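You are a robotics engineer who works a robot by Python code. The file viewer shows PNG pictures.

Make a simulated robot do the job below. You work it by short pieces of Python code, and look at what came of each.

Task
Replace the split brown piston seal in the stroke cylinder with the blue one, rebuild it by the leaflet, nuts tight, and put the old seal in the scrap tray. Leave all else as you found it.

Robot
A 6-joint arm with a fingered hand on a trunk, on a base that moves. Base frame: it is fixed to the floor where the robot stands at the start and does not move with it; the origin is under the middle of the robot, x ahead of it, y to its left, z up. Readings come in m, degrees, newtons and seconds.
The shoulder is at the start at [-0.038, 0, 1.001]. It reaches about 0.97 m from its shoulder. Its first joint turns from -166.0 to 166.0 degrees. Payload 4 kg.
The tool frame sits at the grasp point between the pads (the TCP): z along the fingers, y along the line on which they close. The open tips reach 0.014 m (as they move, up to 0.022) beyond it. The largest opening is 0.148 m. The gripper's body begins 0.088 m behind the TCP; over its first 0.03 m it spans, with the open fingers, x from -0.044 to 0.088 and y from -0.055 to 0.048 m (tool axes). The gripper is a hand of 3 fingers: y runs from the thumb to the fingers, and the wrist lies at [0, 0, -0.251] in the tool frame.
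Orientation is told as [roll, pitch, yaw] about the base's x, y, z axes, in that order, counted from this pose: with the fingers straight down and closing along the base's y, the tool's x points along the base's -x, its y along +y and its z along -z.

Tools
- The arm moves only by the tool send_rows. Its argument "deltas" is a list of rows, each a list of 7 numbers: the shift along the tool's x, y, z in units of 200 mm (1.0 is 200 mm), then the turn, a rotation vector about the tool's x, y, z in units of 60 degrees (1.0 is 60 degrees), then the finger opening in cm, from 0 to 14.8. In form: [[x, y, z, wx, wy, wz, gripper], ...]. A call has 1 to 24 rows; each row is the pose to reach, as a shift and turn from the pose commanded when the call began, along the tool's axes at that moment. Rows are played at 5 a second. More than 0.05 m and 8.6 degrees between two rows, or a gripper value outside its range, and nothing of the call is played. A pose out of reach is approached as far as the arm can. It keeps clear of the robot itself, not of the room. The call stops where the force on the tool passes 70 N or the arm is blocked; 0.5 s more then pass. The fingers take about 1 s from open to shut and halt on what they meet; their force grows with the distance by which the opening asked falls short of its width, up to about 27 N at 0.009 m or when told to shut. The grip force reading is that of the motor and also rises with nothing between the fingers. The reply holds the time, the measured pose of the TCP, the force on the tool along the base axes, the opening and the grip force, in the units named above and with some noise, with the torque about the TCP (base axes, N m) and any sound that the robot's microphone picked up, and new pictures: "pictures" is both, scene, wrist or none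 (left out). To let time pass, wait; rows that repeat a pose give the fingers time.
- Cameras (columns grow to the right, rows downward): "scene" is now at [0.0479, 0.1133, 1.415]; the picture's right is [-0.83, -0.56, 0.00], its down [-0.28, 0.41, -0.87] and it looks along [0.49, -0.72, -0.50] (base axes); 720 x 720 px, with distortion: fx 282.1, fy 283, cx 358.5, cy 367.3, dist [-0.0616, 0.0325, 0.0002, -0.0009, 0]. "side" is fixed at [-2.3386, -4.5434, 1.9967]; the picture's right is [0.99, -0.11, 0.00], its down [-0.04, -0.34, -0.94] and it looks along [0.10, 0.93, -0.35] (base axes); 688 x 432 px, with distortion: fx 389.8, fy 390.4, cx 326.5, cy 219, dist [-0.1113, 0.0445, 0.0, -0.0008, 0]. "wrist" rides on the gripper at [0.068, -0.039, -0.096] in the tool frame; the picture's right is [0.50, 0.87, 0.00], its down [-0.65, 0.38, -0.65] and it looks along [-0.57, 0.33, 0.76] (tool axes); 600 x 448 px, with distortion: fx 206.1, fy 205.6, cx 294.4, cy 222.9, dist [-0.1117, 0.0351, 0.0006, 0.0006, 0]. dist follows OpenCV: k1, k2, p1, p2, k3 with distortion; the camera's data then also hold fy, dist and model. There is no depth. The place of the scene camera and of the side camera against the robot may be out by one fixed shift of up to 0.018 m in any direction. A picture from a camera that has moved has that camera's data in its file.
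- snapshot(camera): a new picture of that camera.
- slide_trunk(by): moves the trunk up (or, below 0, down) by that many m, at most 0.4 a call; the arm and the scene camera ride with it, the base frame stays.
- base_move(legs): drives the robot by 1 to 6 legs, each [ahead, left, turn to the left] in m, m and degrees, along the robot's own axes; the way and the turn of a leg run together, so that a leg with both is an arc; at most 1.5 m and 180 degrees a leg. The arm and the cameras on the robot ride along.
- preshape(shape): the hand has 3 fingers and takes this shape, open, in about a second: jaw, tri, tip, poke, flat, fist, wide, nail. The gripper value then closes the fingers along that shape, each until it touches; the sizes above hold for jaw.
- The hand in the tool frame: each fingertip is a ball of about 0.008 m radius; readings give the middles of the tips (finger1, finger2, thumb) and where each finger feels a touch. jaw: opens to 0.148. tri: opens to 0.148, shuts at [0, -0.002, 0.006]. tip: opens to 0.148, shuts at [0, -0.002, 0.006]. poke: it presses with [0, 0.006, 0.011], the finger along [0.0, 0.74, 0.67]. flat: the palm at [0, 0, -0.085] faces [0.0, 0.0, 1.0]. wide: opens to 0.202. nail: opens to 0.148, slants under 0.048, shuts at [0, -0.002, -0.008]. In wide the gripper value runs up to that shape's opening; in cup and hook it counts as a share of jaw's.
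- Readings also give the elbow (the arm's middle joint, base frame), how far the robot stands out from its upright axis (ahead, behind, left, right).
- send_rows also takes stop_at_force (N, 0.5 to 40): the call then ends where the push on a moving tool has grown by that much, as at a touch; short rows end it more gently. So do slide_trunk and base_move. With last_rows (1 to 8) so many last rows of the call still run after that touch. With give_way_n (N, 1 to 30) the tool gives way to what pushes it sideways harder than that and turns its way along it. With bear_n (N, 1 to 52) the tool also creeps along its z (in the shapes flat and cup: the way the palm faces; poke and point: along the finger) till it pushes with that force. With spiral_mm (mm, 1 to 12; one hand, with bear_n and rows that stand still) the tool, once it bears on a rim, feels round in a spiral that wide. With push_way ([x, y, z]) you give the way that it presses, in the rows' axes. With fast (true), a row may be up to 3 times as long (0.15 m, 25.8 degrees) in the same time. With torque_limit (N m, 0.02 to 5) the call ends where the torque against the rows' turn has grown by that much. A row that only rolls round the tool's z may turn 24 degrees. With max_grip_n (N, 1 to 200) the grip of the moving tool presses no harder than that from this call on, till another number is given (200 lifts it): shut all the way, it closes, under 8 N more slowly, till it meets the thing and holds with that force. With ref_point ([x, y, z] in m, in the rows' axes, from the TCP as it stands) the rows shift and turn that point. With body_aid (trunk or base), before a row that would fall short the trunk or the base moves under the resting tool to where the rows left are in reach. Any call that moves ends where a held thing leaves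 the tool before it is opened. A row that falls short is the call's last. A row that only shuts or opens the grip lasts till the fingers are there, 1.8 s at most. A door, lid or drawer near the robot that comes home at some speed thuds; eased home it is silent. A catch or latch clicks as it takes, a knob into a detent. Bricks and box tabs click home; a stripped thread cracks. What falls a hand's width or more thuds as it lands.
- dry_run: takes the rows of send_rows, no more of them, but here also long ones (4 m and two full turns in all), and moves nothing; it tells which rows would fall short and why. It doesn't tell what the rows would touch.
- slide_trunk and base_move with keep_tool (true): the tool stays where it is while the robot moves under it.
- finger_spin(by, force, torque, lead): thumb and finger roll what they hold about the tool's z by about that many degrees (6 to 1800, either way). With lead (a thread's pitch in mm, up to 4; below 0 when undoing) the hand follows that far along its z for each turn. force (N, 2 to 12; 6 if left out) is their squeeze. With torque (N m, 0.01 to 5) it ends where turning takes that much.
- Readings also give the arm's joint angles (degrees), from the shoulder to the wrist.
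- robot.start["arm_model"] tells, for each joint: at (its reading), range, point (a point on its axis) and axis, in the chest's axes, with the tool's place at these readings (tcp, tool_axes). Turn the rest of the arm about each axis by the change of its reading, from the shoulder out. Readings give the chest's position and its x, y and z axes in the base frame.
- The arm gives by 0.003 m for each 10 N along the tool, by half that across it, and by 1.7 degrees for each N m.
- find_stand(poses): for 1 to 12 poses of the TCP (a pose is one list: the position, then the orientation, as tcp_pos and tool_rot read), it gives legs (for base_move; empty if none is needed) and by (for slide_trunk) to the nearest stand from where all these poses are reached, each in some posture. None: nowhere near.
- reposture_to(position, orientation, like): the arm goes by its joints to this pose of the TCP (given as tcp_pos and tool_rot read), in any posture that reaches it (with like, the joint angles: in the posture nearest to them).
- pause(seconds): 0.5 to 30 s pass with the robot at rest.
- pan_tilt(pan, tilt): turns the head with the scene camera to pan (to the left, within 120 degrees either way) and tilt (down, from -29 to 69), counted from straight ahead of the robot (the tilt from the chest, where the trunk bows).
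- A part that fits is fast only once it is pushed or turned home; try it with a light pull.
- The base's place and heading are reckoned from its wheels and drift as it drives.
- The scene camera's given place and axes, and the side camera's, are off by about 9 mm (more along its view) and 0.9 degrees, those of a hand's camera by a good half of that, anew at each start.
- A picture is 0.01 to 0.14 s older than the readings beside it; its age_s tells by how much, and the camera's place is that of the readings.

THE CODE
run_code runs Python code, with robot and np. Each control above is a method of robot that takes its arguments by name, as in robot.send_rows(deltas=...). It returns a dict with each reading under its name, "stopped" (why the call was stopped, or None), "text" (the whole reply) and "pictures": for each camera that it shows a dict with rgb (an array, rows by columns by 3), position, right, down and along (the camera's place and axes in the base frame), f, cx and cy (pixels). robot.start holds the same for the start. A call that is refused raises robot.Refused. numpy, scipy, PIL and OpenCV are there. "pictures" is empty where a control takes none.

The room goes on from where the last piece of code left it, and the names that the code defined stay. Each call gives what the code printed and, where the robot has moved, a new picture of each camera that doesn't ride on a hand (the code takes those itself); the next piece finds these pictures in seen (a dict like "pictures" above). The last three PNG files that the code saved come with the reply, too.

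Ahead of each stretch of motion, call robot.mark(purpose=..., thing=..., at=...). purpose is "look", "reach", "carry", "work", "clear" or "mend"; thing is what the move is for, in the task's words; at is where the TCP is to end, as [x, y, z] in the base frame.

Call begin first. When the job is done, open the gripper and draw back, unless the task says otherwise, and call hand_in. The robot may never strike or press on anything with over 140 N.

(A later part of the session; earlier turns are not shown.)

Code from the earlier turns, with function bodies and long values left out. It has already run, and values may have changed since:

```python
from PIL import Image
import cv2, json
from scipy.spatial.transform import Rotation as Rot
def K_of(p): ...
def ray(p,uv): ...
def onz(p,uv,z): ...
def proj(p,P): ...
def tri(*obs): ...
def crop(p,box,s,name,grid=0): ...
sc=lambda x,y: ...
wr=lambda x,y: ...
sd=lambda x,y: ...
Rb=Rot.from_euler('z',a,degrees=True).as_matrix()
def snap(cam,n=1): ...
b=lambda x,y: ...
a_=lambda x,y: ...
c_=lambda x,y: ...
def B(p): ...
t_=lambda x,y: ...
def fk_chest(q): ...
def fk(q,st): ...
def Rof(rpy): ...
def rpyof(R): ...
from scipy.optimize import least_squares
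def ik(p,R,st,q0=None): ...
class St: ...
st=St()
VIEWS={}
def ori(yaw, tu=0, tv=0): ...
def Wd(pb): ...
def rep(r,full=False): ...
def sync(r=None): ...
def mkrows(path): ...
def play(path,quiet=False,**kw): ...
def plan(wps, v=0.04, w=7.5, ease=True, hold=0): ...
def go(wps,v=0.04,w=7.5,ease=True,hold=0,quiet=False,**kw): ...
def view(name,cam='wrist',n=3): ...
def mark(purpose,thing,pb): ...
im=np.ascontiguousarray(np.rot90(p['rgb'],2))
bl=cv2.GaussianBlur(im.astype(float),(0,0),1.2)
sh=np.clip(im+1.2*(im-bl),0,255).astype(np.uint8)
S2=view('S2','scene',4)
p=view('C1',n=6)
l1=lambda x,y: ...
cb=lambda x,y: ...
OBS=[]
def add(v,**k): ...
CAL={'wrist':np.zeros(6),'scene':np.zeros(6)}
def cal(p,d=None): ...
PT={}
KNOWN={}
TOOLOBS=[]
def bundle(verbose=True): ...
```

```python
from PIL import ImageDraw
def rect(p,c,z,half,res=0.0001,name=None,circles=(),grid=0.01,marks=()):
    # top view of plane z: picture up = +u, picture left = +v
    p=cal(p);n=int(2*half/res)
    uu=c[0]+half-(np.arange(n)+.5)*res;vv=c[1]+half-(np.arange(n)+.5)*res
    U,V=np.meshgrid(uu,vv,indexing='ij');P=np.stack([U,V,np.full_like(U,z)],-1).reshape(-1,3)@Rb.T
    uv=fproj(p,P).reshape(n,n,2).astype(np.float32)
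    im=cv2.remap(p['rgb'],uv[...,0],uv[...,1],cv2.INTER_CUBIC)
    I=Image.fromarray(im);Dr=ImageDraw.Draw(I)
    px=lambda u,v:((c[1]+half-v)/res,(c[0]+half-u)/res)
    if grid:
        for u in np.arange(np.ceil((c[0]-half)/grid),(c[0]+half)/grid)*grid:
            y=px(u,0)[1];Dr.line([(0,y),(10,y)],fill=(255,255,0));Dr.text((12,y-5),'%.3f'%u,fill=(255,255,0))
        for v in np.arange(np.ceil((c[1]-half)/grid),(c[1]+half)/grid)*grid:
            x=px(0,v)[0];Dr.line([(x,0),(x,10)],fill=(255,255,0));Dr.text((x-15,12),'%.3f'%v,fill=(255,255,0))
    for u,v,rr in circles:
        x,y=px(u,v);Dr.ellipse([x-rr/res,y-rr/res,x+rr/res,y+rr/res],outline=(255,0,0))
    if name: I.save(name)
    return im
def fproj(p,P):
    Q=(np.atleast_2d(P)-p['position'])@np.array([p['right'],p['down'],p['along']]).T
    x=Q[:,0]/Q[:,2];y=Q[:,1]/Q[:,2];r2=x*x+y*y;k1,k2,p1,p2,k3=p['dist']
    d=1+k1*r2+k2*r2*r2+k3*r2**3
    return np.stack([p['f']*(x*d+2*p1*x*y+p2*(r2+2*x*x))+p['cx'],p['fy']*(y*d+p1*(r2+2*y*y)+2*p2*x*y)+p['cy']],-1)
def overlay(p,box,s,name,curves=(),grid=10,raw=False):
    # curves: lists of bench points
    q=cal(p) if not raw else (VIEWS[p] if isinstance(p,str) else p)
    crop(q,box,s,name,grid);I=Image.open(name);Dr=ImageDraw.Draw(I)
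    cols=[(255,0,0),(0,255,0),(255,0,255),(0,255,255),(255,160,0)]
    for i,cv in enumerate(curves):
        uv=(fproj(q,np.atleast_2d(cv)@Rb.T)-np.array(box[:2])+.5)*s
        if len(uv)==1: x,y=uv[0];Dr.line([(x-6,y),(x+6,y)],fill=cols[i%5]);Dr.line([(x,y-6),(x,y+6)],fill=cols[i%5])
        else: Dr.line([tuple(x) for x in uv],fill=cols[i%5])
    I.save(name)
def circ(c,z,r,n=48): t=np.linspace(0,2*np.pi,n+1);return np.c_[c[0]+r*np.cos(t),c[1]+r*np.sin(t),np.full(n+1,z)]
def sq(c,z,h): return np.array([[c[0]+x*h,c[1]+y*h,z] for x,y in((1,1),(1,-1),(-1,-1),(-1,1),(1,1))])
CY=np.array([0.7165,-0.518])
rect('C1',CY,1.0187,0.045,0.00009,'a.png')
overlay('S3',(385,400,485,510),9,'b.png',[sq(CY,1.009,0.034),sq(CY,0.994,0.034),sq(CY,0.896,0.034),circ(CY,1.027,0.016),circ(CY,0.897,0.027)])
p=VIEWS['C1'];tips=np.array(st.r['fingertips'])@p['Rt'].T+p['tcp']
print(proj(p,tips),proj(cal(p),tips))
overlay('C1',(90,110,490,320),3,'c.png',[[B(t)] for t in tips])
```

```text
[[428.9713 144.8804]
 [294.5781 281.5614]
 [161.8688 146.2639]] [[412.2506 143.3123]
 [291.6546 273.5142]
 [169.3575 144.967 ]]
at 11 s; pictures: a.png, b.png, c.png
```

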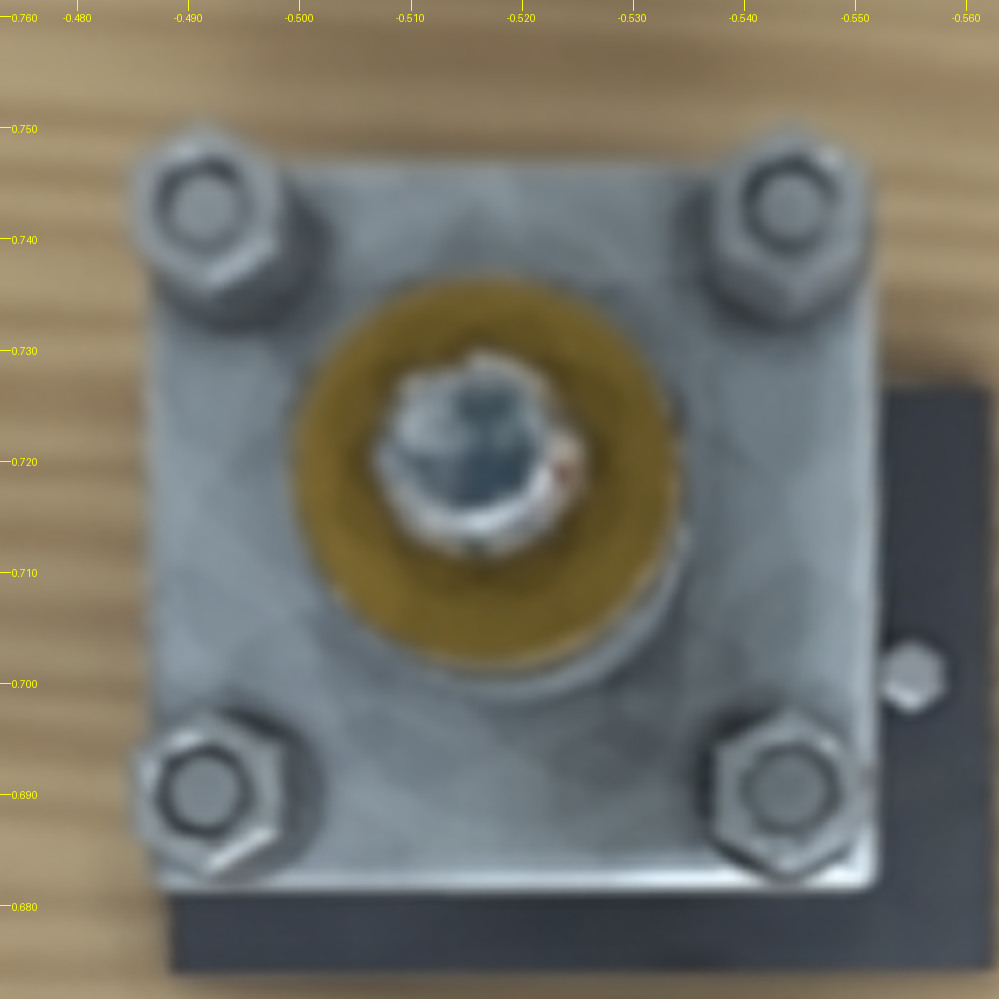

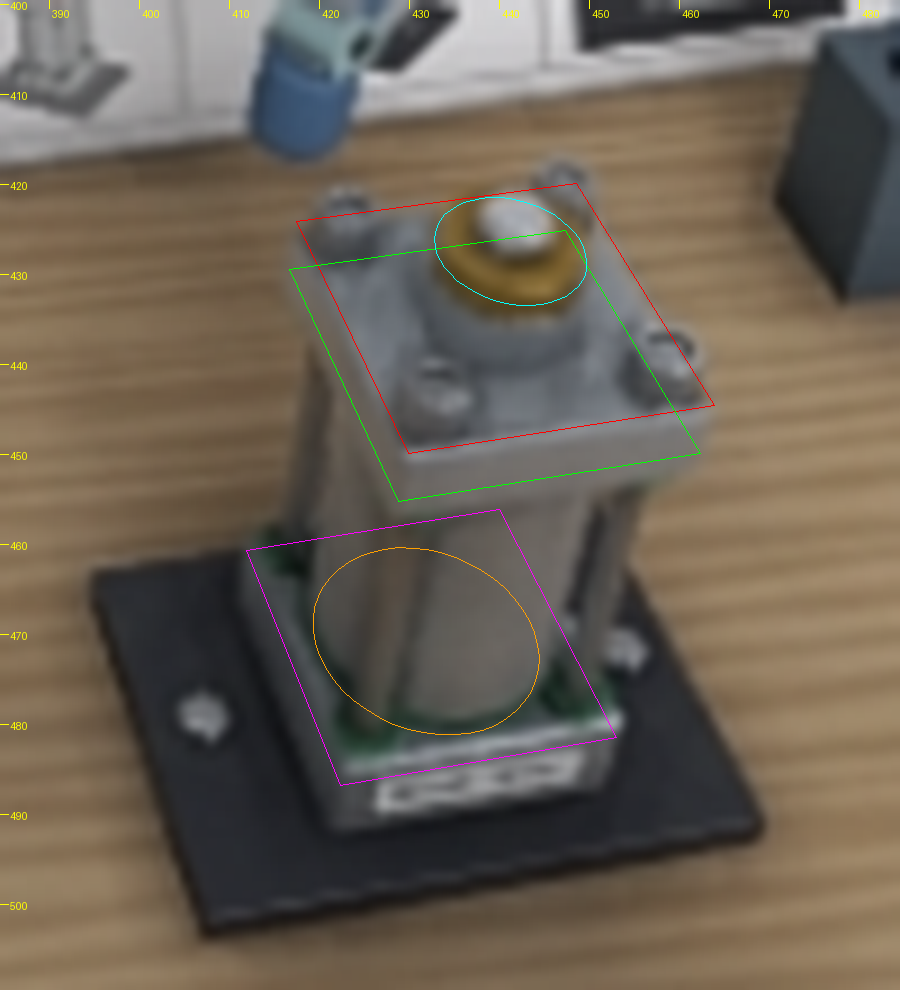

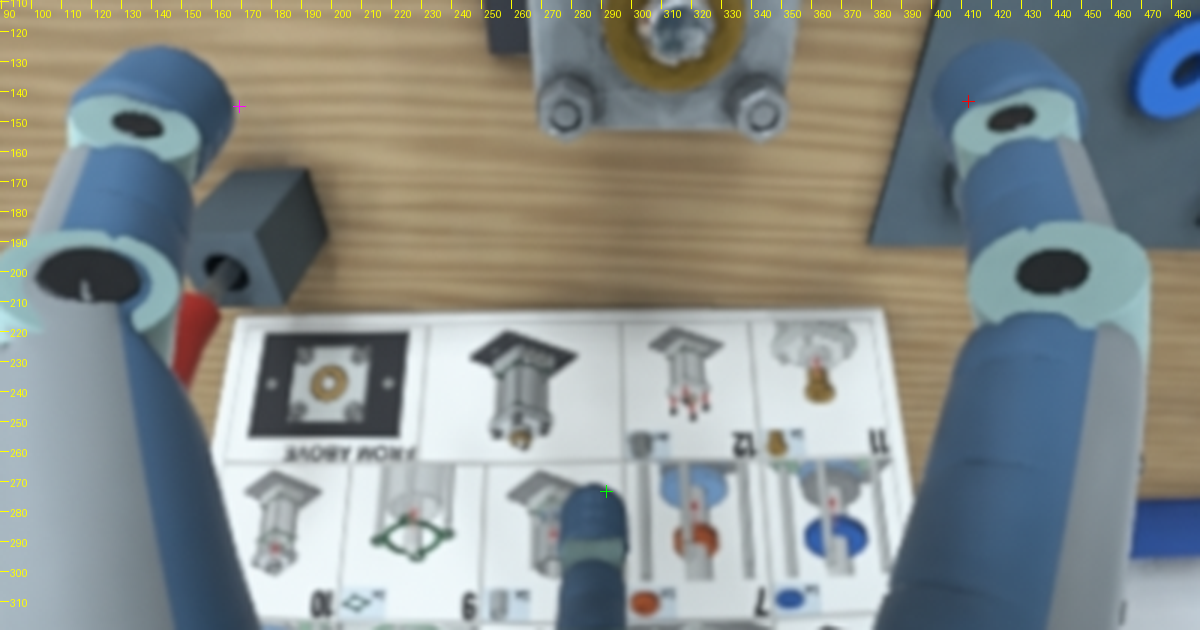

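```python
OBS[:]=[o for o in OBS if o[1] not in('trFL','hFL')]
TOOLOBS[:]=[('C1',[0.0713,0.0411,0.0067],(422,140),2.0),('C1',[-0.0712,0.0412,0.0056],(287.3,280),1.0),('C1',[0,-0.0813,0.0059],(146,142),2.0)]
def bundle(verbose=True):
    names=sorted({n for _,n,_ in OBS if sum(1 for o in OBS if o[1]==n)>1 or n in KNOWN})
    obs=[o for o in OBS if o[1] in names]
    X0=[PT[n] if n in PT else (Wd(KNOWN[n][0]) if n in KNOWN else tri(*[(cal(v),uv) for v,m,uv in obs if m==n])[0]) for n in names]
    vs=sorted({o[0] for o in obs})
    idx={v:([names.index(o[1]) for o in obs if o[0]==v],np.array([o[2] for o in obs if o[0]==v])) for v in vs}
    def f(x):
        d={'wrist':x[:6],'scene':x[6:12]};X=x[12:].reshape(-1,3);res=[]
        for v in vs:
            q=cal(v,d[VIEWS[v]['cam']]);res.append((fproj(q,X[idx[v][0]])-idx[v][1]).ravel()/0.5)
        for v,t,uv,sg in TOOLOBS:
            p=VIEWS[v];res.append((fproj(cal(v,d[p['cam']]),p['tcp']+p['Rt']@np.array(t))[0]-uv)/sg)
        res+= [x[:3]/.004,x[3:6]/.007,x[6:9]/.012,x[9:12]/.012]
        for n,(pb,sg) in KNOWN.items():
            if n in names: res.append((Rb.T@X[names.index(n)]-pb)/np.array(sg))
        return np.concatenate(res)
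    s=least_squares(f,np.r_[CAL['wrist'],CAL['scene'],np.ravel(X0)],loss='soft_l1',x_scale=0.001)
    CAL['wrist'],CAL['scene']=s.x[:6],s.x[6:12]
    cov=np.sqrt(np.diag(np.linalg.inv(s.jac.T@s.jac)))
    for n,X in zip(names,s.x[12:].reshape(-1,3)): PT[n]=X
    print('cost',s.cost);print('wrist',CAL['wrist'][:3]*1000,np.degrees(CAL['wrist'][3:]),'sd',cov[:3]*1000);print('scene',CAL['scene'][:3]*1000,np.degrees(CAL['scene'][3:]),'sd',cov[6:9]*1000)
    for v,t,uv,sg in TOOLOBS: p=VIEWS[v];print(' tool',v,(fproj(cal(v),p['tcp']+p['Rt']@np.array(t))[0]-uv).round(1))
    if verbose:
        for i,n in enumerate(names):
            if verbose is True or n in verbose: print(n,B(PT[n]),(cov[12+3*i:15+3*i]*1000).round(1),[(v,(proj(cal(v),PT[n])-uv).round(1).tolist()) for v,m,uv in obs if m==n])
bundle()
def ball(v,c,r=0.008):
    o=cal(v)['position'];d=c-o;L=np.linalg.norm(d);d/=L;e=np.cross(d,[0.3,0.5,0.8]);e/=np.linalg.norm(e);g=np.cross(d,e);t=np.linspace(0,2*np.pi,40)
    return (c+r/np.sqrt(1-(r/L)**2)*(np.outer(np.cos(t),e)+np.outer(np.sin(t),g)))@Rb
overlay('C1',(90,110,490,320),3,'c.png',[ball('C1',t) for t in tips])
overlay('S3',(400,350,520,440),9,'b.png',[ball('S3',t) for t in tips])
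overlay('S2',(400,290,520,380),9,'a.png',[ball('S2',t) for t in np.array(st.r['fingertips'])@VIEWS['S2']['Rt'].T+VIEWS['S2']['tcp']])
```

```text
cost 33.628515693453075
wrist [ 5.3955  4.4076 -6.0806] [0.2101 0.3425 0.0455] sd [1.2374 1.293  1.7145]
scene [-23.0348   7.7297 -16.8416] [-0.5831 -0.4263 -0.5649] sd [3.5478 4.359  3.1725]
 tool C1 [-11.    1.7]
 tool C1 [ 0.2 -4.2]
 tool C1 [12.4  1.5]
blue [ 0.7655 -0.2402  0.8759] [1.9 2.5 4.3] [('S1', [0.2, 0.4]), ('C1', [0.1, 0.2])]
boltR [ 0.718  -0.5711  0.8753] [1.4 1.5 3. ] [('S1', [0.1, -0.3]), ('W1', [-0.2, -0.1]), ('C1', [0.2, -0.1])]
bs [1.1771 0.1204 0.91  ] [16.8 15.8 11.8] [('L1', [-0.1, -1.1]), ('C1', [0.2, 0.6])]
fa [ 0.9499 -0.7044  0.9082] [1.7 1.7 2.9] [('S1', [-0.1, -0.0]), ('W1', [0.1, -0.3]), ('L1', [0.1, -0.2]), ('C1', [-0.2, 0.6])]
faL [ 0.9509 -0.6672  0.9063] [3.2 2.6 4.6] [('S1', [0.0, 0.2]), ('L1', [-0.1, -0.1]), ('C1', [0.1, 0.3])]
faR [ 0.9508 -0.7423  0.9074] [3.4 3.8 5. ] [('S1', [-0.2, 0.1]), ('L1', [-0.0, -0.0]), ('C1', [-0.1, 0.1])]
hBL [ 0.8721 -0.697   0.9295] [2.1 2.4 3.9] [('S1', [0.1, 0.1]), ('L1', [-0.2, -0.1]), ('C1', [0.4, 0.4])]
hFR [ 0.8273 -0.7376  0.9332] [1.6 2.5 3.8] [('S1', [-0.1, 0.0]), ('L1', [-0.0, 0.0])]
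leafBL [ 0.9275 -0.3527  0.8642] [3.1 2.3 4.9] [('S1', [-0.5, -0.2]), ('L1', [0.2, -0.3]), ('C1', [-0.8, 0.3])]
leafBR [ 0.9259 -0.773   0.8718] [1.6 2.1 3.1] [('W1', [-0.5, 0.2]), ('L1', [0.2, -0.3]), ('C1', [-0.1, 0.1])]
leafTR [ 1.086  -0.778   1.1288] [10.2  8.5  3.1] [('S1', [0.4, -0.1]), ('L1', [0.2, -0.1])]
m2BL [ 0.6574 -0.6361  0.8677] [1.5 1.6 2.5] [('S1', [-0.1, -0.5]), ('W1', [-0.8, -0.1]), ('C1', [0.2, -0.3])]
m2BR [ 0.6557 -0.8357  0.8704] [2.1 1.7 2.5] [('S1', [0.0, 0.3]), ('W1', [-0.1, 0.3])]
m2FL [ 0.5978 -0.636   0.8667] [1.9 2.  2.6] [('S1', [-0.0, -0.2]), ('W1', [0.1, -0.3])]
m2FR [ 0.5961 -0.8346  0.8716] [2.1 1.6 2.5] [('S1', [0.0, 0.2]), ('W1', [-0.1, 0.1])]
matBL [0.8749 0.0028 0.8647] [3.  4.3 5.6] [('S1', [0.1, 0.3]), ('C1', [0.0, 0.2])]
matBR [ 0.8797 -0.3752  0.8641] [2.4 1.9 4.2] [('S1', [-0.3, -0.0]), ('L1', [0.0, -0.4]), ('C1', [-0.2, 1.3])]
nBL [ 0.7454 -0.4876  1.0128] [1.4 1.1 2.9] [('S1', [-0.1, -0.1]), ('C1', [-0.0, -0.0])]
nBR [ 0.7457 -0.5407  1.0134] [1.5 1.1 3.2] [('S1', [0.0, 0.0]), ('C1', [0.0, 0.0])]
nFL [ 0.6926 -0.4879  1.0142] [1.2 1.2 2.8] [('S1', [-0.1, -0.1]), ('C1', [-0.0, -0.0])]
nFR [ 0.6926 -0.5408  1.0132] [1.2 1.1 2.8] [('S1', [-0.0, -0.0]), ('C1', [-0.0, -0.0])]
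plBR [ 0.7678 -0.5857  0.8687] [1.4 1.6 3.3] [('W1', [-0.2, 0.1]), ('C1', [0.1, -0.1])]
plFL [ 0.6682 -0.4452  0.8691] [1.5 1.6 3.2] [('S1', [-0.0, -0.1]), ('W1', [0.8, -0.1]), ('C1', [-0.1, 0.1])]
plFR [ 0.6686 -0.586   0.8694] [1.5 1.6 2.7] [('S1', [0.3, 0.1]), ('W1', [0.3, -0.0]), ('C1', [0.0, 0.2])]
rod [ 0.7199 -0.514   1.03  ] [1.3 1.1 2.9] [('S1', [-0.0, -0.0]), ('C1', [-0.0, -0.0])]
at 11 s; pictures: c.png, b.png, a.png
```

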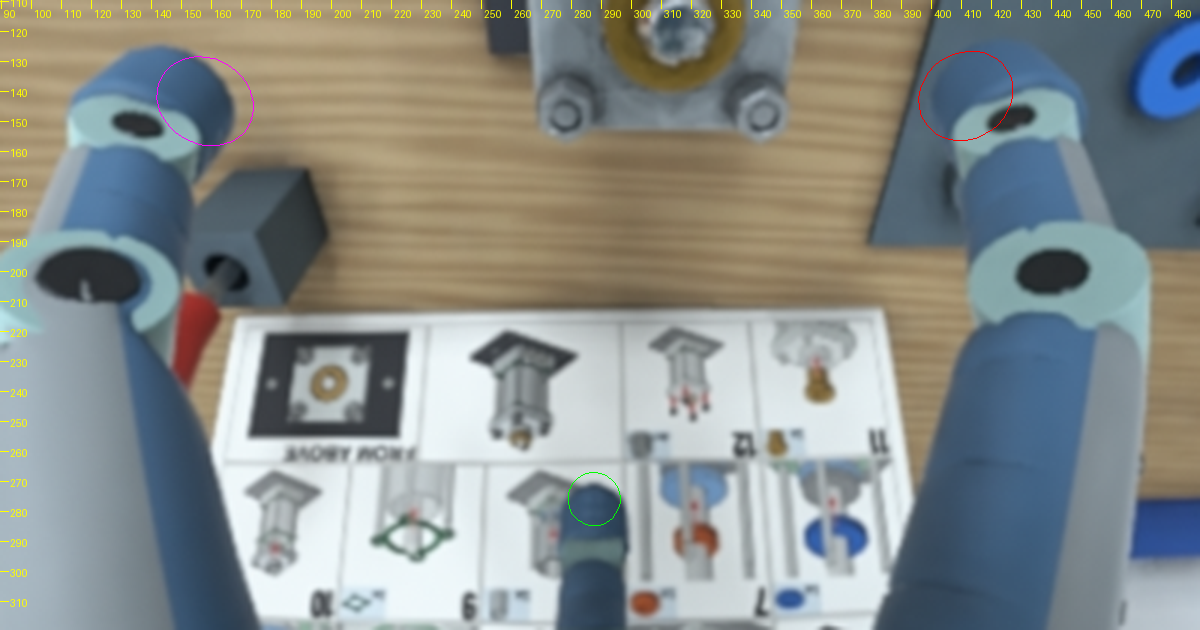

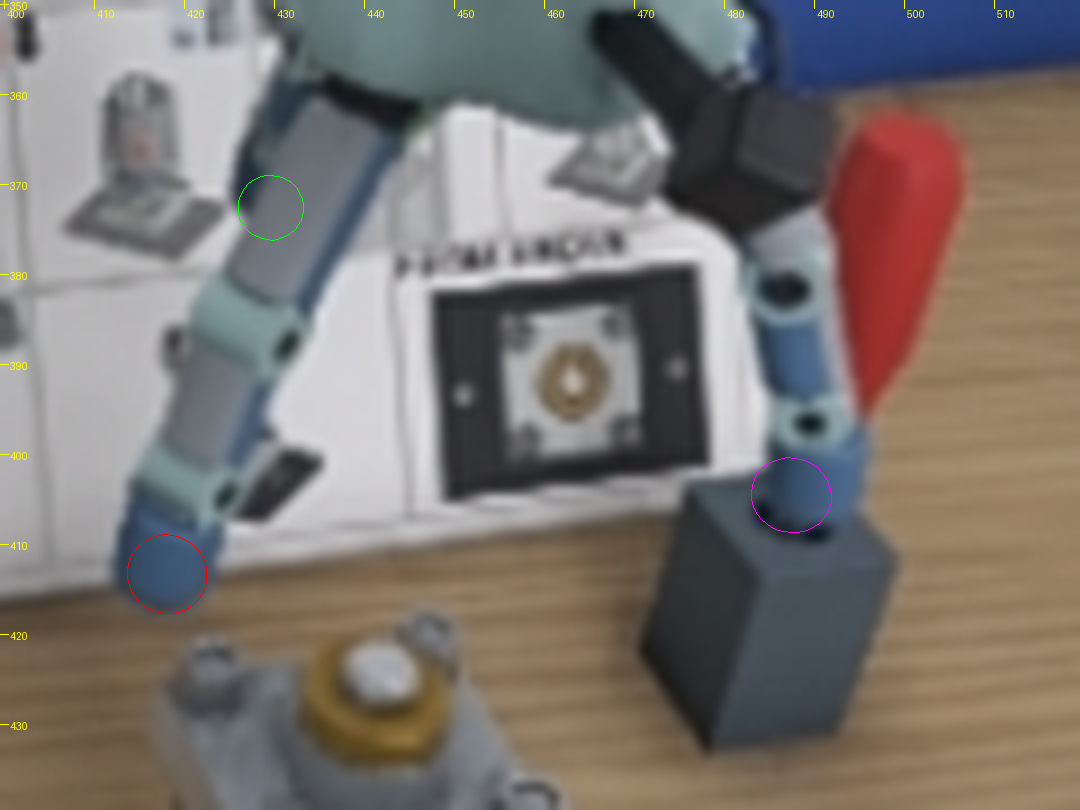

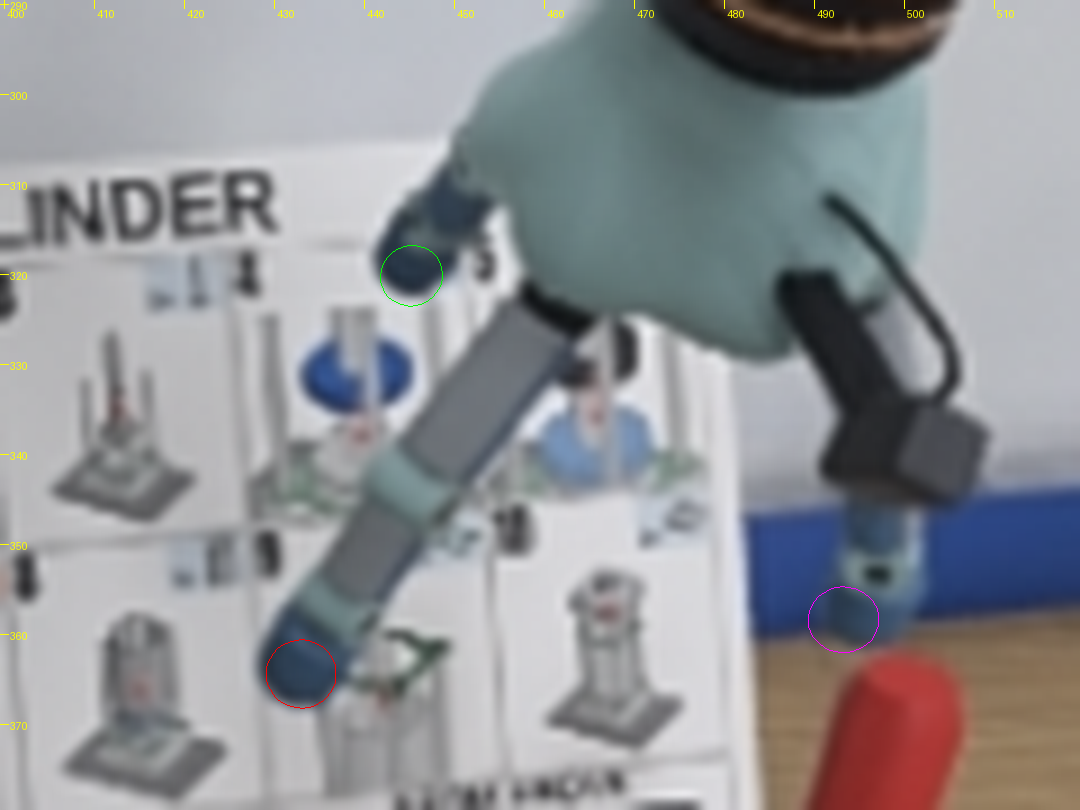

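```python
mark('reach','front left nut',[0.692,-0.489,1.012])
r=robot.preshape(shape='tip');st.r=r;rep(r,True)
r=go([([0.692,-0.489,1.052],ori(-15),2.4)],v=0.02,hold=2,quiet=True);rep(r,True)
p=view('C2',n=5); crop(p,(0,0,600,448),2,'a.png',50); crop(p,(200,90,400,290),5.5,'b.png',10)
S4=view('S4','scene',4);crop(S4,(385,380,485,480),9,'c.png',10)
```

```text
t 12.2 tcpB [ 0.7639 -0.5352  1.0697] rotB [  0.2   0.1 -30.1] F_B [-0.6 -0.2  0.1] T_B [ 0.    0.03 -0.01] w 0.148 ff 0.1 stop None
   | fingertips: [[0.0713, 0.0411, 0.0067], [-0.0712, 0.0412, 0.0056], [0.0, -0.0813, 0.0059]]
   | joint angles: [3.8, 11.9, 0.0, 74.5, 0.9, 82.3, -64.1]
t 14.2 tcpB [ 0.6921 -0.49    1.051 ] rotB [  0.    0.2 -14.9] F_B [-0.6  0.5 -0.4] T_B [ 0.03  0.02 -0.01] w 0.0365 ff 0.6 stop None
   | mean force: [0.26, -0.11, -0.02]
   | fingertips: [[0.0199, 0.0111, 0.0062], [-0.0204, 0.0109, 0.0063], [-0.0004, -0.0297, 0.0061]]
   | joint angles: [-2.1, 0.7, 0.0, 93.7, -0.4, 74.5, -73.3]
   | joints allow a turn about the tool's z of: [240.0, -100.0]
at 14 s; pictures: scene, side, a.png, b.png, c.png
```

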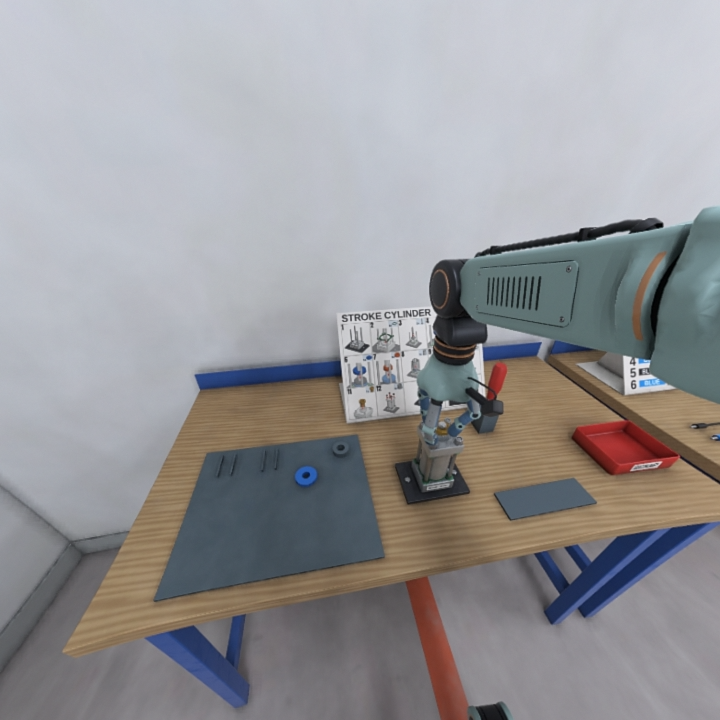

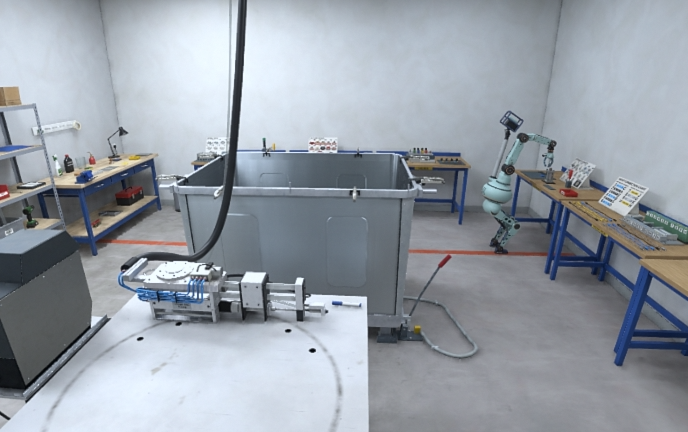

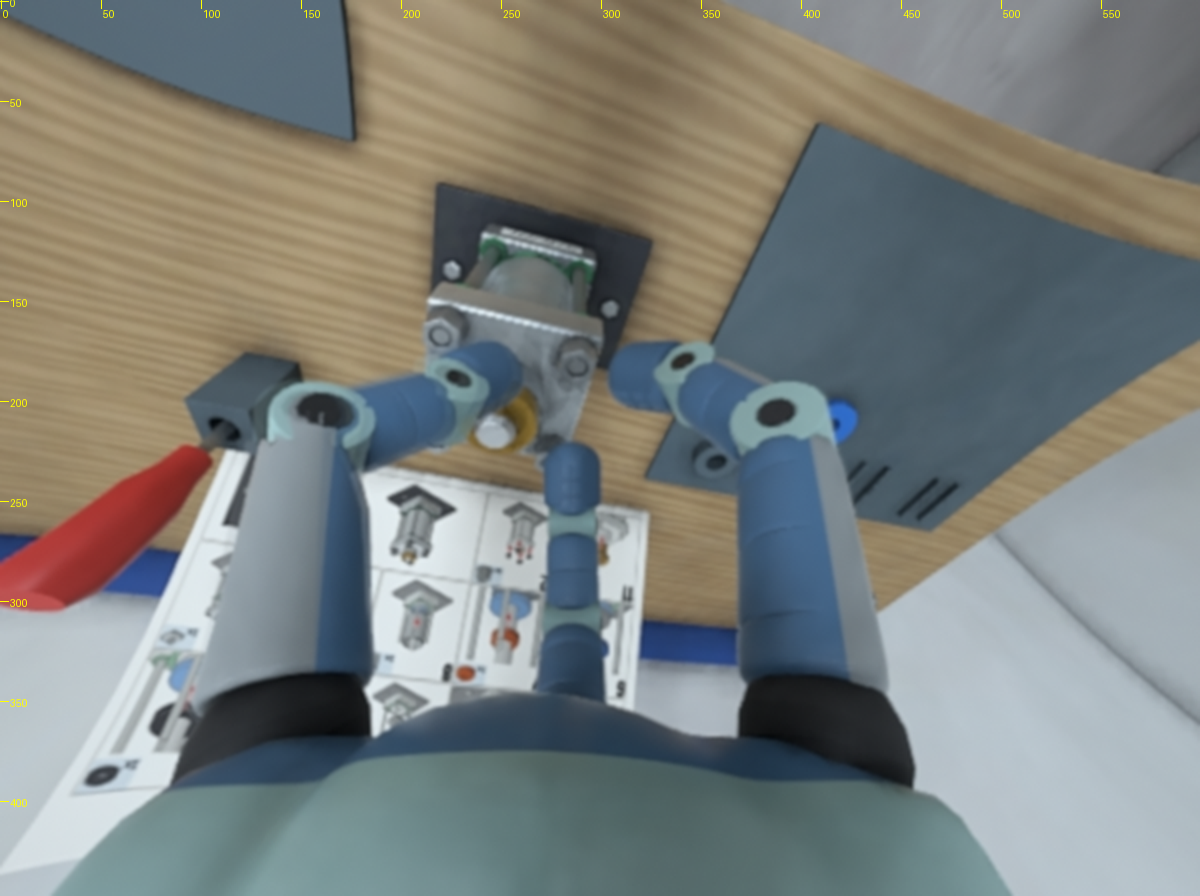

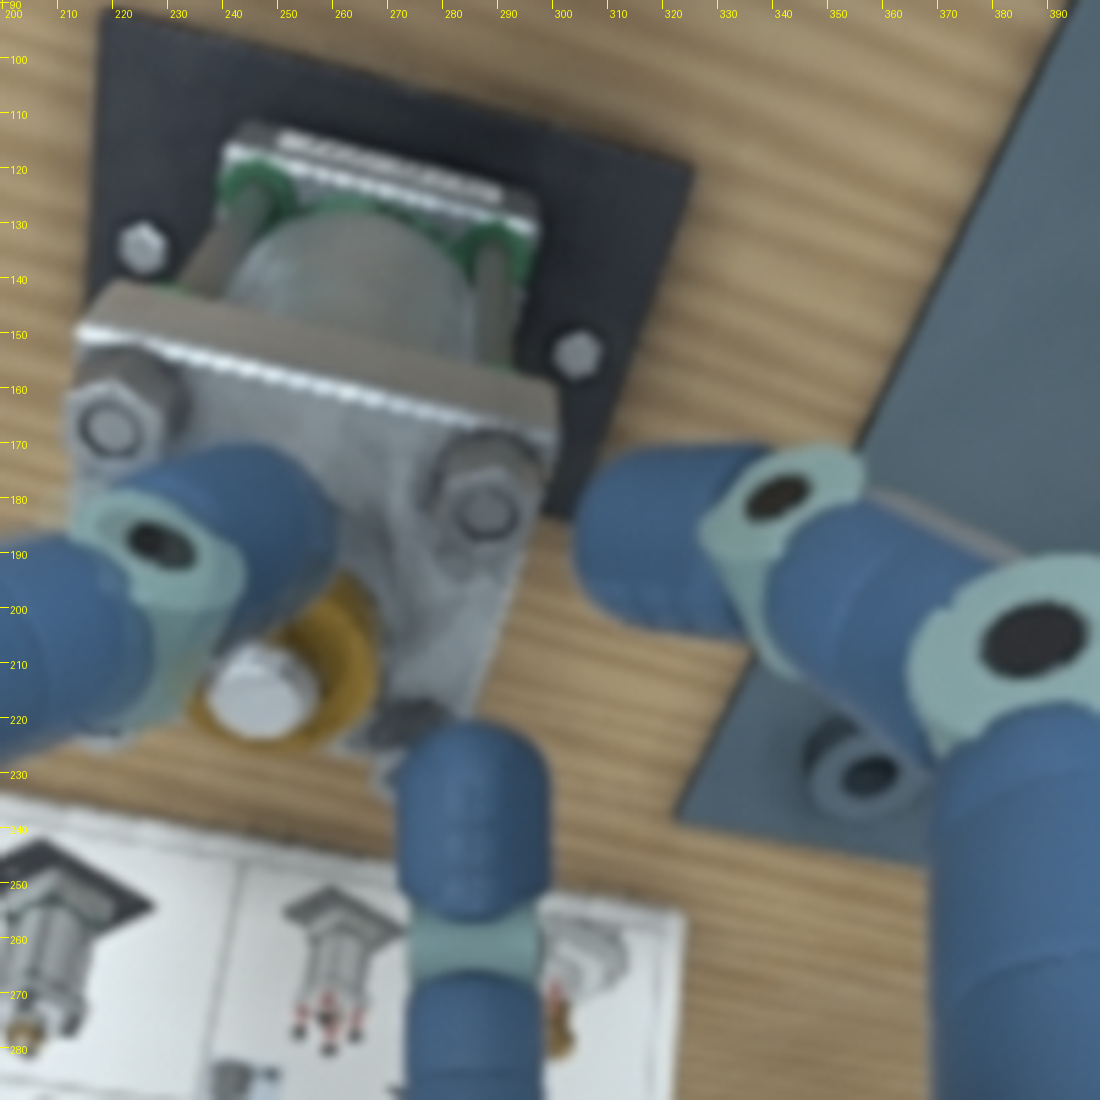

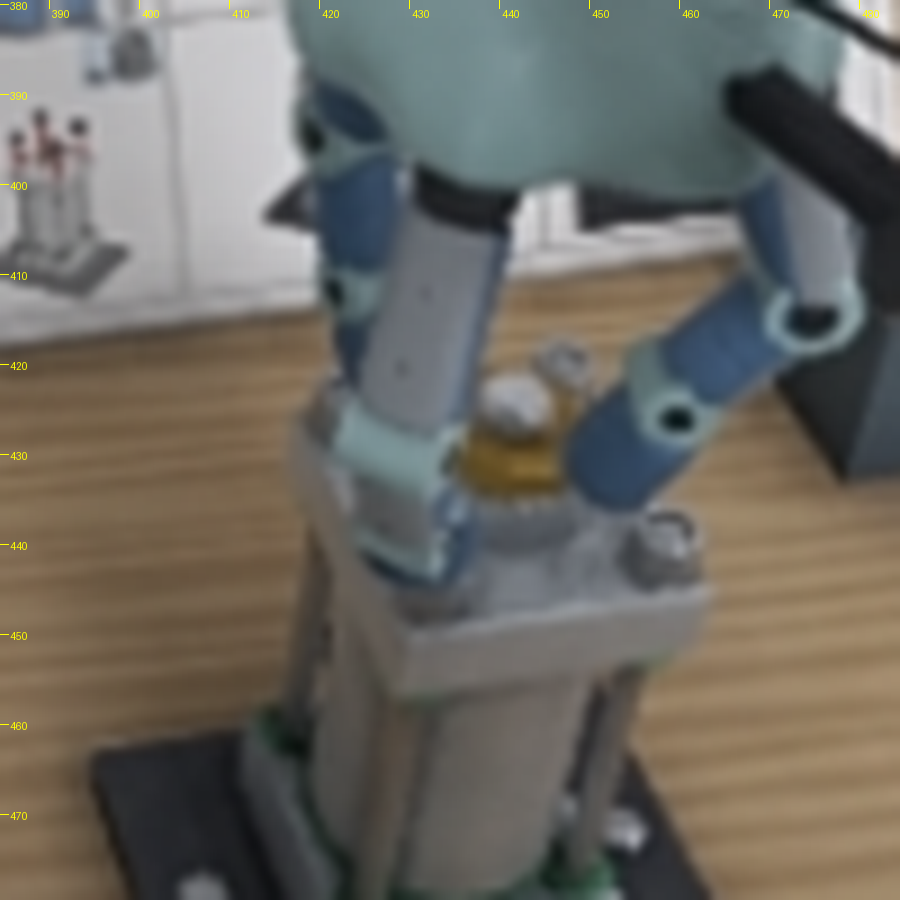

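```python
r=robot.snapshot(camera='wrist');print(r['text'])
c2=lambda x,y:(200+x/5.5-.5,90+y/5.5-.5)
add('C2',m2BL=wr(356,141),plFR=c2(100,2),plFL=c2(694,170),boltR=c2(143,248),boltL=c2(577,355),nFR=c2(111,428),nFL=c2(488,511),rod=c2(262,697),matBR=c2(674,820),matFR=wr(818,122),matBL=wr(931,531),leafBL=c2(686,912),ring=c2(870,777),bs2=wr(0,0))
OBS[:]=[o for o in OBS if o[1]!='bs2']
add('S1',boltL=b(159,872),matFR=(384,556),ring=c_(903,165))
TOOLOBS[:]=[('C1',[-0.0712,0.0412,0.0056],(287.3,278),2.0)]
bundle()
```

```text
taken
cost 28.508774020114096
wrist [ 4.5984  6.9833 -8.8994] [-0.0679  0.5485  0.3097] sd [1.9356 1.925  1.3707]
scene [-18.539    3.4962 -14.4158] [-0.4864 -0.6006 -0.16  ] sd [4.224  3.4224 2.6428]
 tool C1 [ 0.7 -6.7]
blue [ 0.7665 -0.2425  0.885 ] [2.2 2.5 3.8] [('S1', [0.2, 0.4]), ('C1', [0.1, 0.3])]
boltL [ 0.7203 -0.4607  0.8809] [1.9 1.4 4. ] [('C2', [-0.0, -0.1]), ('S1', [-0.1, -0.1])]
boltR [ 0.7193 -0.5697  0.8823] [1.4 1.2 2.6] [('S1', [-0.1, -0.4]), ('W1', [-0.2, -0.1]), ('C1', [0.3, -0.0]), ('C2', [-0.2, -0.3])]
bs [1.1627 0.0988 0.9286] [14.2 14.5  9.7] [('L1', [-0.1, -1.1]), ('C1', [0.2, 0.5])]
fa [ 0.9495 -0.7031  0.9134] [2.1 1.9 3.2] [('S1', [-0.1, 0.0]), ('W1', [0.5, -0.8]), ('L1', [-0.0, 0.0]), ('C1', [-0.2, 0.4])]
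faL [ 0.949  -0.6654  0.9134] [3.  2.2 4.3] [('S1', [0.0, 0.1]), ('L1', [-0.0, -0.0]), ('C1', [0.0, 0.1])]
faR [ 0.9492 -0.7399  0.9137] [3.2 3.5 4.9] [('S1', [-0.2, 0.0]), ('L1', [0.0, -0.0]), ('C1', [-0.1, -0.0])]
hBL [ 0.871  -0.6951  0.9357] [1.9 2.1 3.8] [('S1', [0.2, 0.0]), ('L1', [-0.1, -0.1]), ('C1', [0.2, 0.2])]
hFR [ 0.8266 -0.7354  0.9388] [1.4 2.3 3.9] [('S1', [0.1, -0.0]), ('L1', [0.0, -0.0])]
leafBL [ 0.9257 -0.3539  0.8737] [2.8 1.8 4. ] [('S1', [-0.5, -0.1]), ('L1', [0.2, -0.1]), ('C1', [-0.6, -0.1]), ('C2', [-0.1, 0.2])]
leafBR [ 0.9256 -0.7711  0.8771] [1.4 1.5 2.6] [('W1', [-0.1, -0.0]), ('L1', [0.2, -0.1]), ('C1', [-0.2, 0.1])]
leafTR [ 1.0786 -0.7745  1.1342] [9.6 7.7 2.8] [('S1', [0.4, -0.1]), ('L1', [0.2, -0.1])]
m2BL [ 0.6593 -0.6332  0.8732] [1.3 1.3 2.4] [('S1', [-0.7, -0.3]), ('W1', [-0.6, 0.1]), ('C1', [1.1, -0.0]), ('C2', [-0.6, -0.5])]
m2BR [ 0.6581 -0.8338  0.8732] [1.7 1.5 2.7] [('S1', [0.0, 0.3]), ('W1', [-0.1, 0.3])]
m2FL [ 0.5997 -0.634   0.8725] [1.7 1.6 2.5] [('S1', [-0.0, -0.1]), ('W1', [0.0, -0.1])]
m2FR [ 0.5986 -0.8325  0.8741] [1.7 1.5 2.6] [('S1', [0.0, 0.3]), ('W1', [-0.2, 0.3])]
matBL [ 0.8757 -0.002   0.876 ] [3.4 4.1 4.7] [('S1', [0.1, 0.1]), ('C1', [-0.1, 0.5]), ('C2', [0.6, -0.4])]
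matBR [ 0.8783 -0.3764  0.8735] [2.2 1.6 3.7] [('S1', [-0.2, 0.1]), ('L1', [0.1, -0.2]), ('C1', [-0.1, 1.0]), ('C2', [-0.2, -0.1])]
matFR [ 0.5816 -0.3754  0.8706] [1.6 1.9 3.6] [('C2', [0.1, 0.3]), ('S1', [0.5, 0.3])]
nBL [ 0.7455 -0.4881  1.0193] [1.8 1.5 2.6] [('S1', [-0.1, -0.1]), ('C1', [-0.0, -0.0])]
nBR [ 0.7458 -0.5405  1.0196] [1.8 1.4 2.8] [('S1', [-0.1, -0.0]), ('C1', [-0.0, -0.0])]
nFL [ 0.6933 -0.4886  1.02  ] [1.6 1.5 2.2] [('S1', [-0.1, 0.1]), ('C1', [-0.6, -0.2]), ('C2', [0.5, 0.4])]
nFR [ 0.6934 -0.5406  1.0196] [1.5 1.3 2.1] [('S1', [-0.1, -0.2]), ('C1', [-0.3, -0.0]), ('C2', [0.3, -0.0])]
plBR [ 0.7686 -0.5843  0.8755] [1.5 1.3 2.9] [('W1', [-0.1, 0.1]), ('C1', [0.0, -0.1])]
plFL [ 0.6702 -0.4456  0.877 ] [1.6 1.6 2.9] [('S1', [0.1, -0.3]), ('W1', [0.3, -0.1]), ('C1', [-0.4, 0.2]), ('C2', [0.9, -0.2])]
plFR [ 0.6701 -0.5845  0.8756] [1.4 1.2 2.5] [('S1', [0.2, 0.2]), ('W1', [0.2, -0.1]), ('C1', [0.0, -0.1]), ('C2', [-0.1, 0.4])]
ring [ 0.83   -0.3263  0.8883] [2.8 1.9 4. ] [('C2', [-0.0, 0.0]), ('S1', [0.0, 0.0])]
rod [ 0.7202 -0.5144  1.0365] [1.7 1.4 2. ] [('S1', [-0.0, -0.2]), ('C1', [-0.1, -0.0]), ('C2', [0.1, -0.0])]
at 14 s; pictures: none, as the robot has not moved
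```

```python
ps=[robot.snapshot(camera='wrist') for _ in range(5)]
print(ps[0].keys())
for q in ps: q=q['pictures']['wrist'];print(q['position'],q['along'],q['right'],q['age_s'])
print(st.p,st.R)
p=VIEWS['C2'];print(p['position'],p['along'])
for v in('W1','L1','C1','C2'):
    p=VIEWS[v];print(v,p['Rt'].T@(p['position']-p['tcp']),p['Rt'].T@p['along'],p['Rt'].T@p['right'])
    if 'cmd' in p: print('   cmd',p['cmd'][1].T@(p['position']-p['cmd'][0]),p['cmd'][1].T@p['along'],p['cmd'][1].T@p['right'])
for v in('S1','S2','S3','S4'): print(VIEWS[v]['position'],VIEWS[v]['along'])
p=VIEWS['C2']
tt=np.array([[0.0173,0.01,0.006],[-0.0173,0.01,0.006],[0,-0.02,0.006]])@p['Rt'].T+p['tcp']
overlay('C2',(190,140,400,290),5,'a.png',[ball('C2',t) for t in tt])
```

```text
dict_keys(['stopped', 'text', 'taken', 'pictures'])
[ 0.5134 -0.6161  1.1473] [ 0.6501  0.0509 -0.7581] [-0.0765  0.9971  0.0014] 0.094
[ 0.5134 -0.6161  1.1473] [ 0.6501  0.0509 -0.7581] [-0.0765  0.9971  0.0014] 0.094
[ 0.5134 -0.6161  1.1473] [ 0.6501  0.0509 -0.7581] [-0.0765  0.9971  0.0014] 0.094
[ 0.5134 -0.6161  1.1473] [ 0.6501  0.0509 -0.7581] [-0.0765  0.9971  0.0014] 0.094
[ 0.5134 -0.6161  1.1473] [ 0.6501  0.0509 -0.7581] [-0.0765  0.9971  0.0014] 0.094
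[ 0.5901 -0.6081  1.052 ] [[-0.9017  0.4323 -0.    ]
 [ 0.4323  0.9017  0.    ]
 [ 0.     -0.     -1.    ]]
[ 0.5134 -0.6161  1.1473] [ 0.6501  0.0509 -0.7581]
W1 [ 0.0661 -0.0386 -0.0966] [-0.5661  0.3283  0.7562] [ 0.5011  0.8653 -0.0007]
L1 [ 0.0664 -0.04   -0.0972] [-0.5656  0.3278  0.7568] [ 0.5002  0.8659 -0.0012]
   cmd [ 0.0661 -0.039  -0.0978] [-0.567   0.3253  0.7568] [0.4994 0.8664 0.0017]
C1 [ 0.0666 -0.0387 -0.0986] [-0.5651  0.3266  0.7577] [0.5007 0.8656 0.0002]
   cmd [ 0.0686 -0.0388 -0.098 ] [-0.5661  0.3274  0.7566] [ 0.4979  0.8672 -0.0028]
C2 [ 0.0665 -0.0393 -0.0961] [-0.5675  0.3258  0.7561] [0.4983 0.867  0.0003]
   cmd [ 0.0657 -0.0403 -0.0953] [-0.5642  0.327   0.7581] [ 0.5001  0.866  -0.0014]
[ 0.3066 -0.3753  1.4108] [ 0.7907 -0.3048 -0.5309]
[ 0.3064 -0.3753  1.4108] [ 0.7908 -0.3047 -0.5308]
[ 0.3065 -0.3753  1.4108] [ 0.7908 -0.3047 -0.5308]
[ 0.3066 -0.3753  1.4108] [ 0.7908 -0.3047 -0.5309]
at 14 s; pictures: a.png
```

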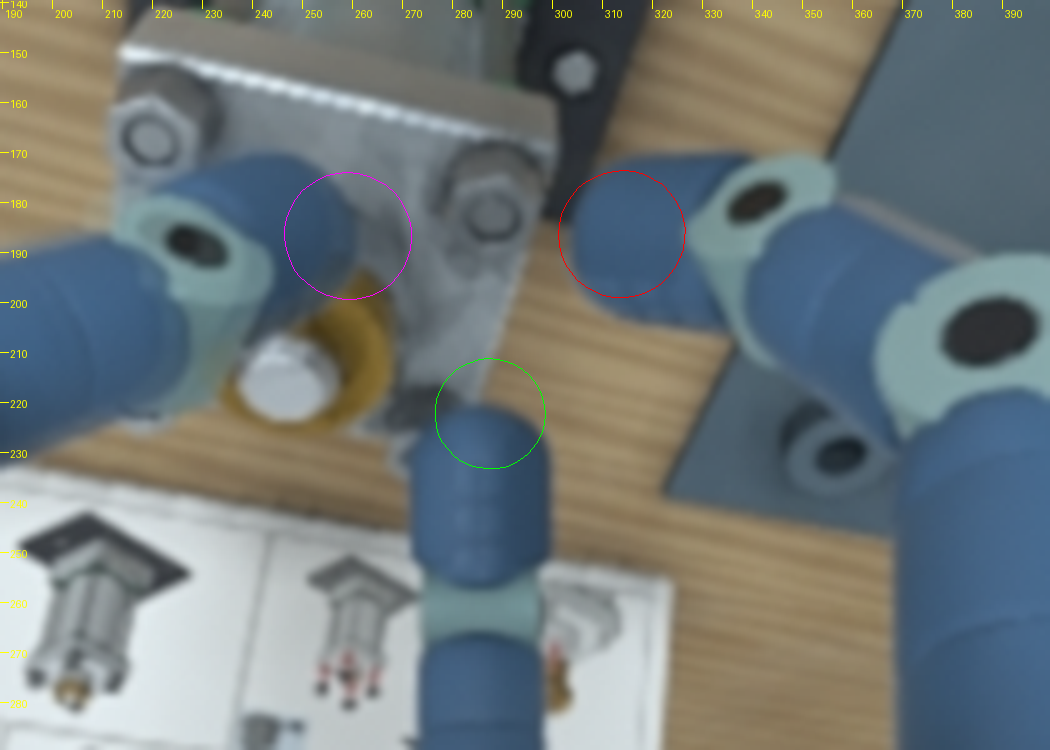

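```python
print(np.abs(ps[0]['pictures']['wrist']['rgb'].astype(int)-ps[1]['pictures']['wrist']['rgb']).mean())
r=robot.pause(seconds=0.5);st.r=r;rep(r,True)
p=view('C2b',n=2);print(p['position'],p['along'],p['right'])
tt=np.array(r['fingertips'])@p['Rt'].T+p['tcp']
overlay('C2b',(190,140,400,290),5,'a.png',[ball('C2b',t) for t in tt])
```

```text
5.609563492063492
t 14.9 tcpB [ 0.6922 -0.49    1.0509] rotB [  0.    0.2 -14.9] F_B [ 0.3  0.2 -0.4] T_B [ 0.    0.   -0.01] w 0.0232 ff 0.0 stop None
   | mean force: [-0.34, 0.19, -0.09]
   | fingertips: [[0.0134, 0.0072, 0.0036], [-0.0128, 0.0069, 0.0033], [0.0, -0.0195, 0.0046]]
   | joint angles: [-2.1, 0.7, 0.0, 93.7, -0.4, 74.5, -73.3]
[ 0.5134 -0.6161  1.1473] [ 0.6501  0.051  -0.7581] [-0.0765  0.9971  0.0014]
at 15 s; pictures: scene, side, a.png
```

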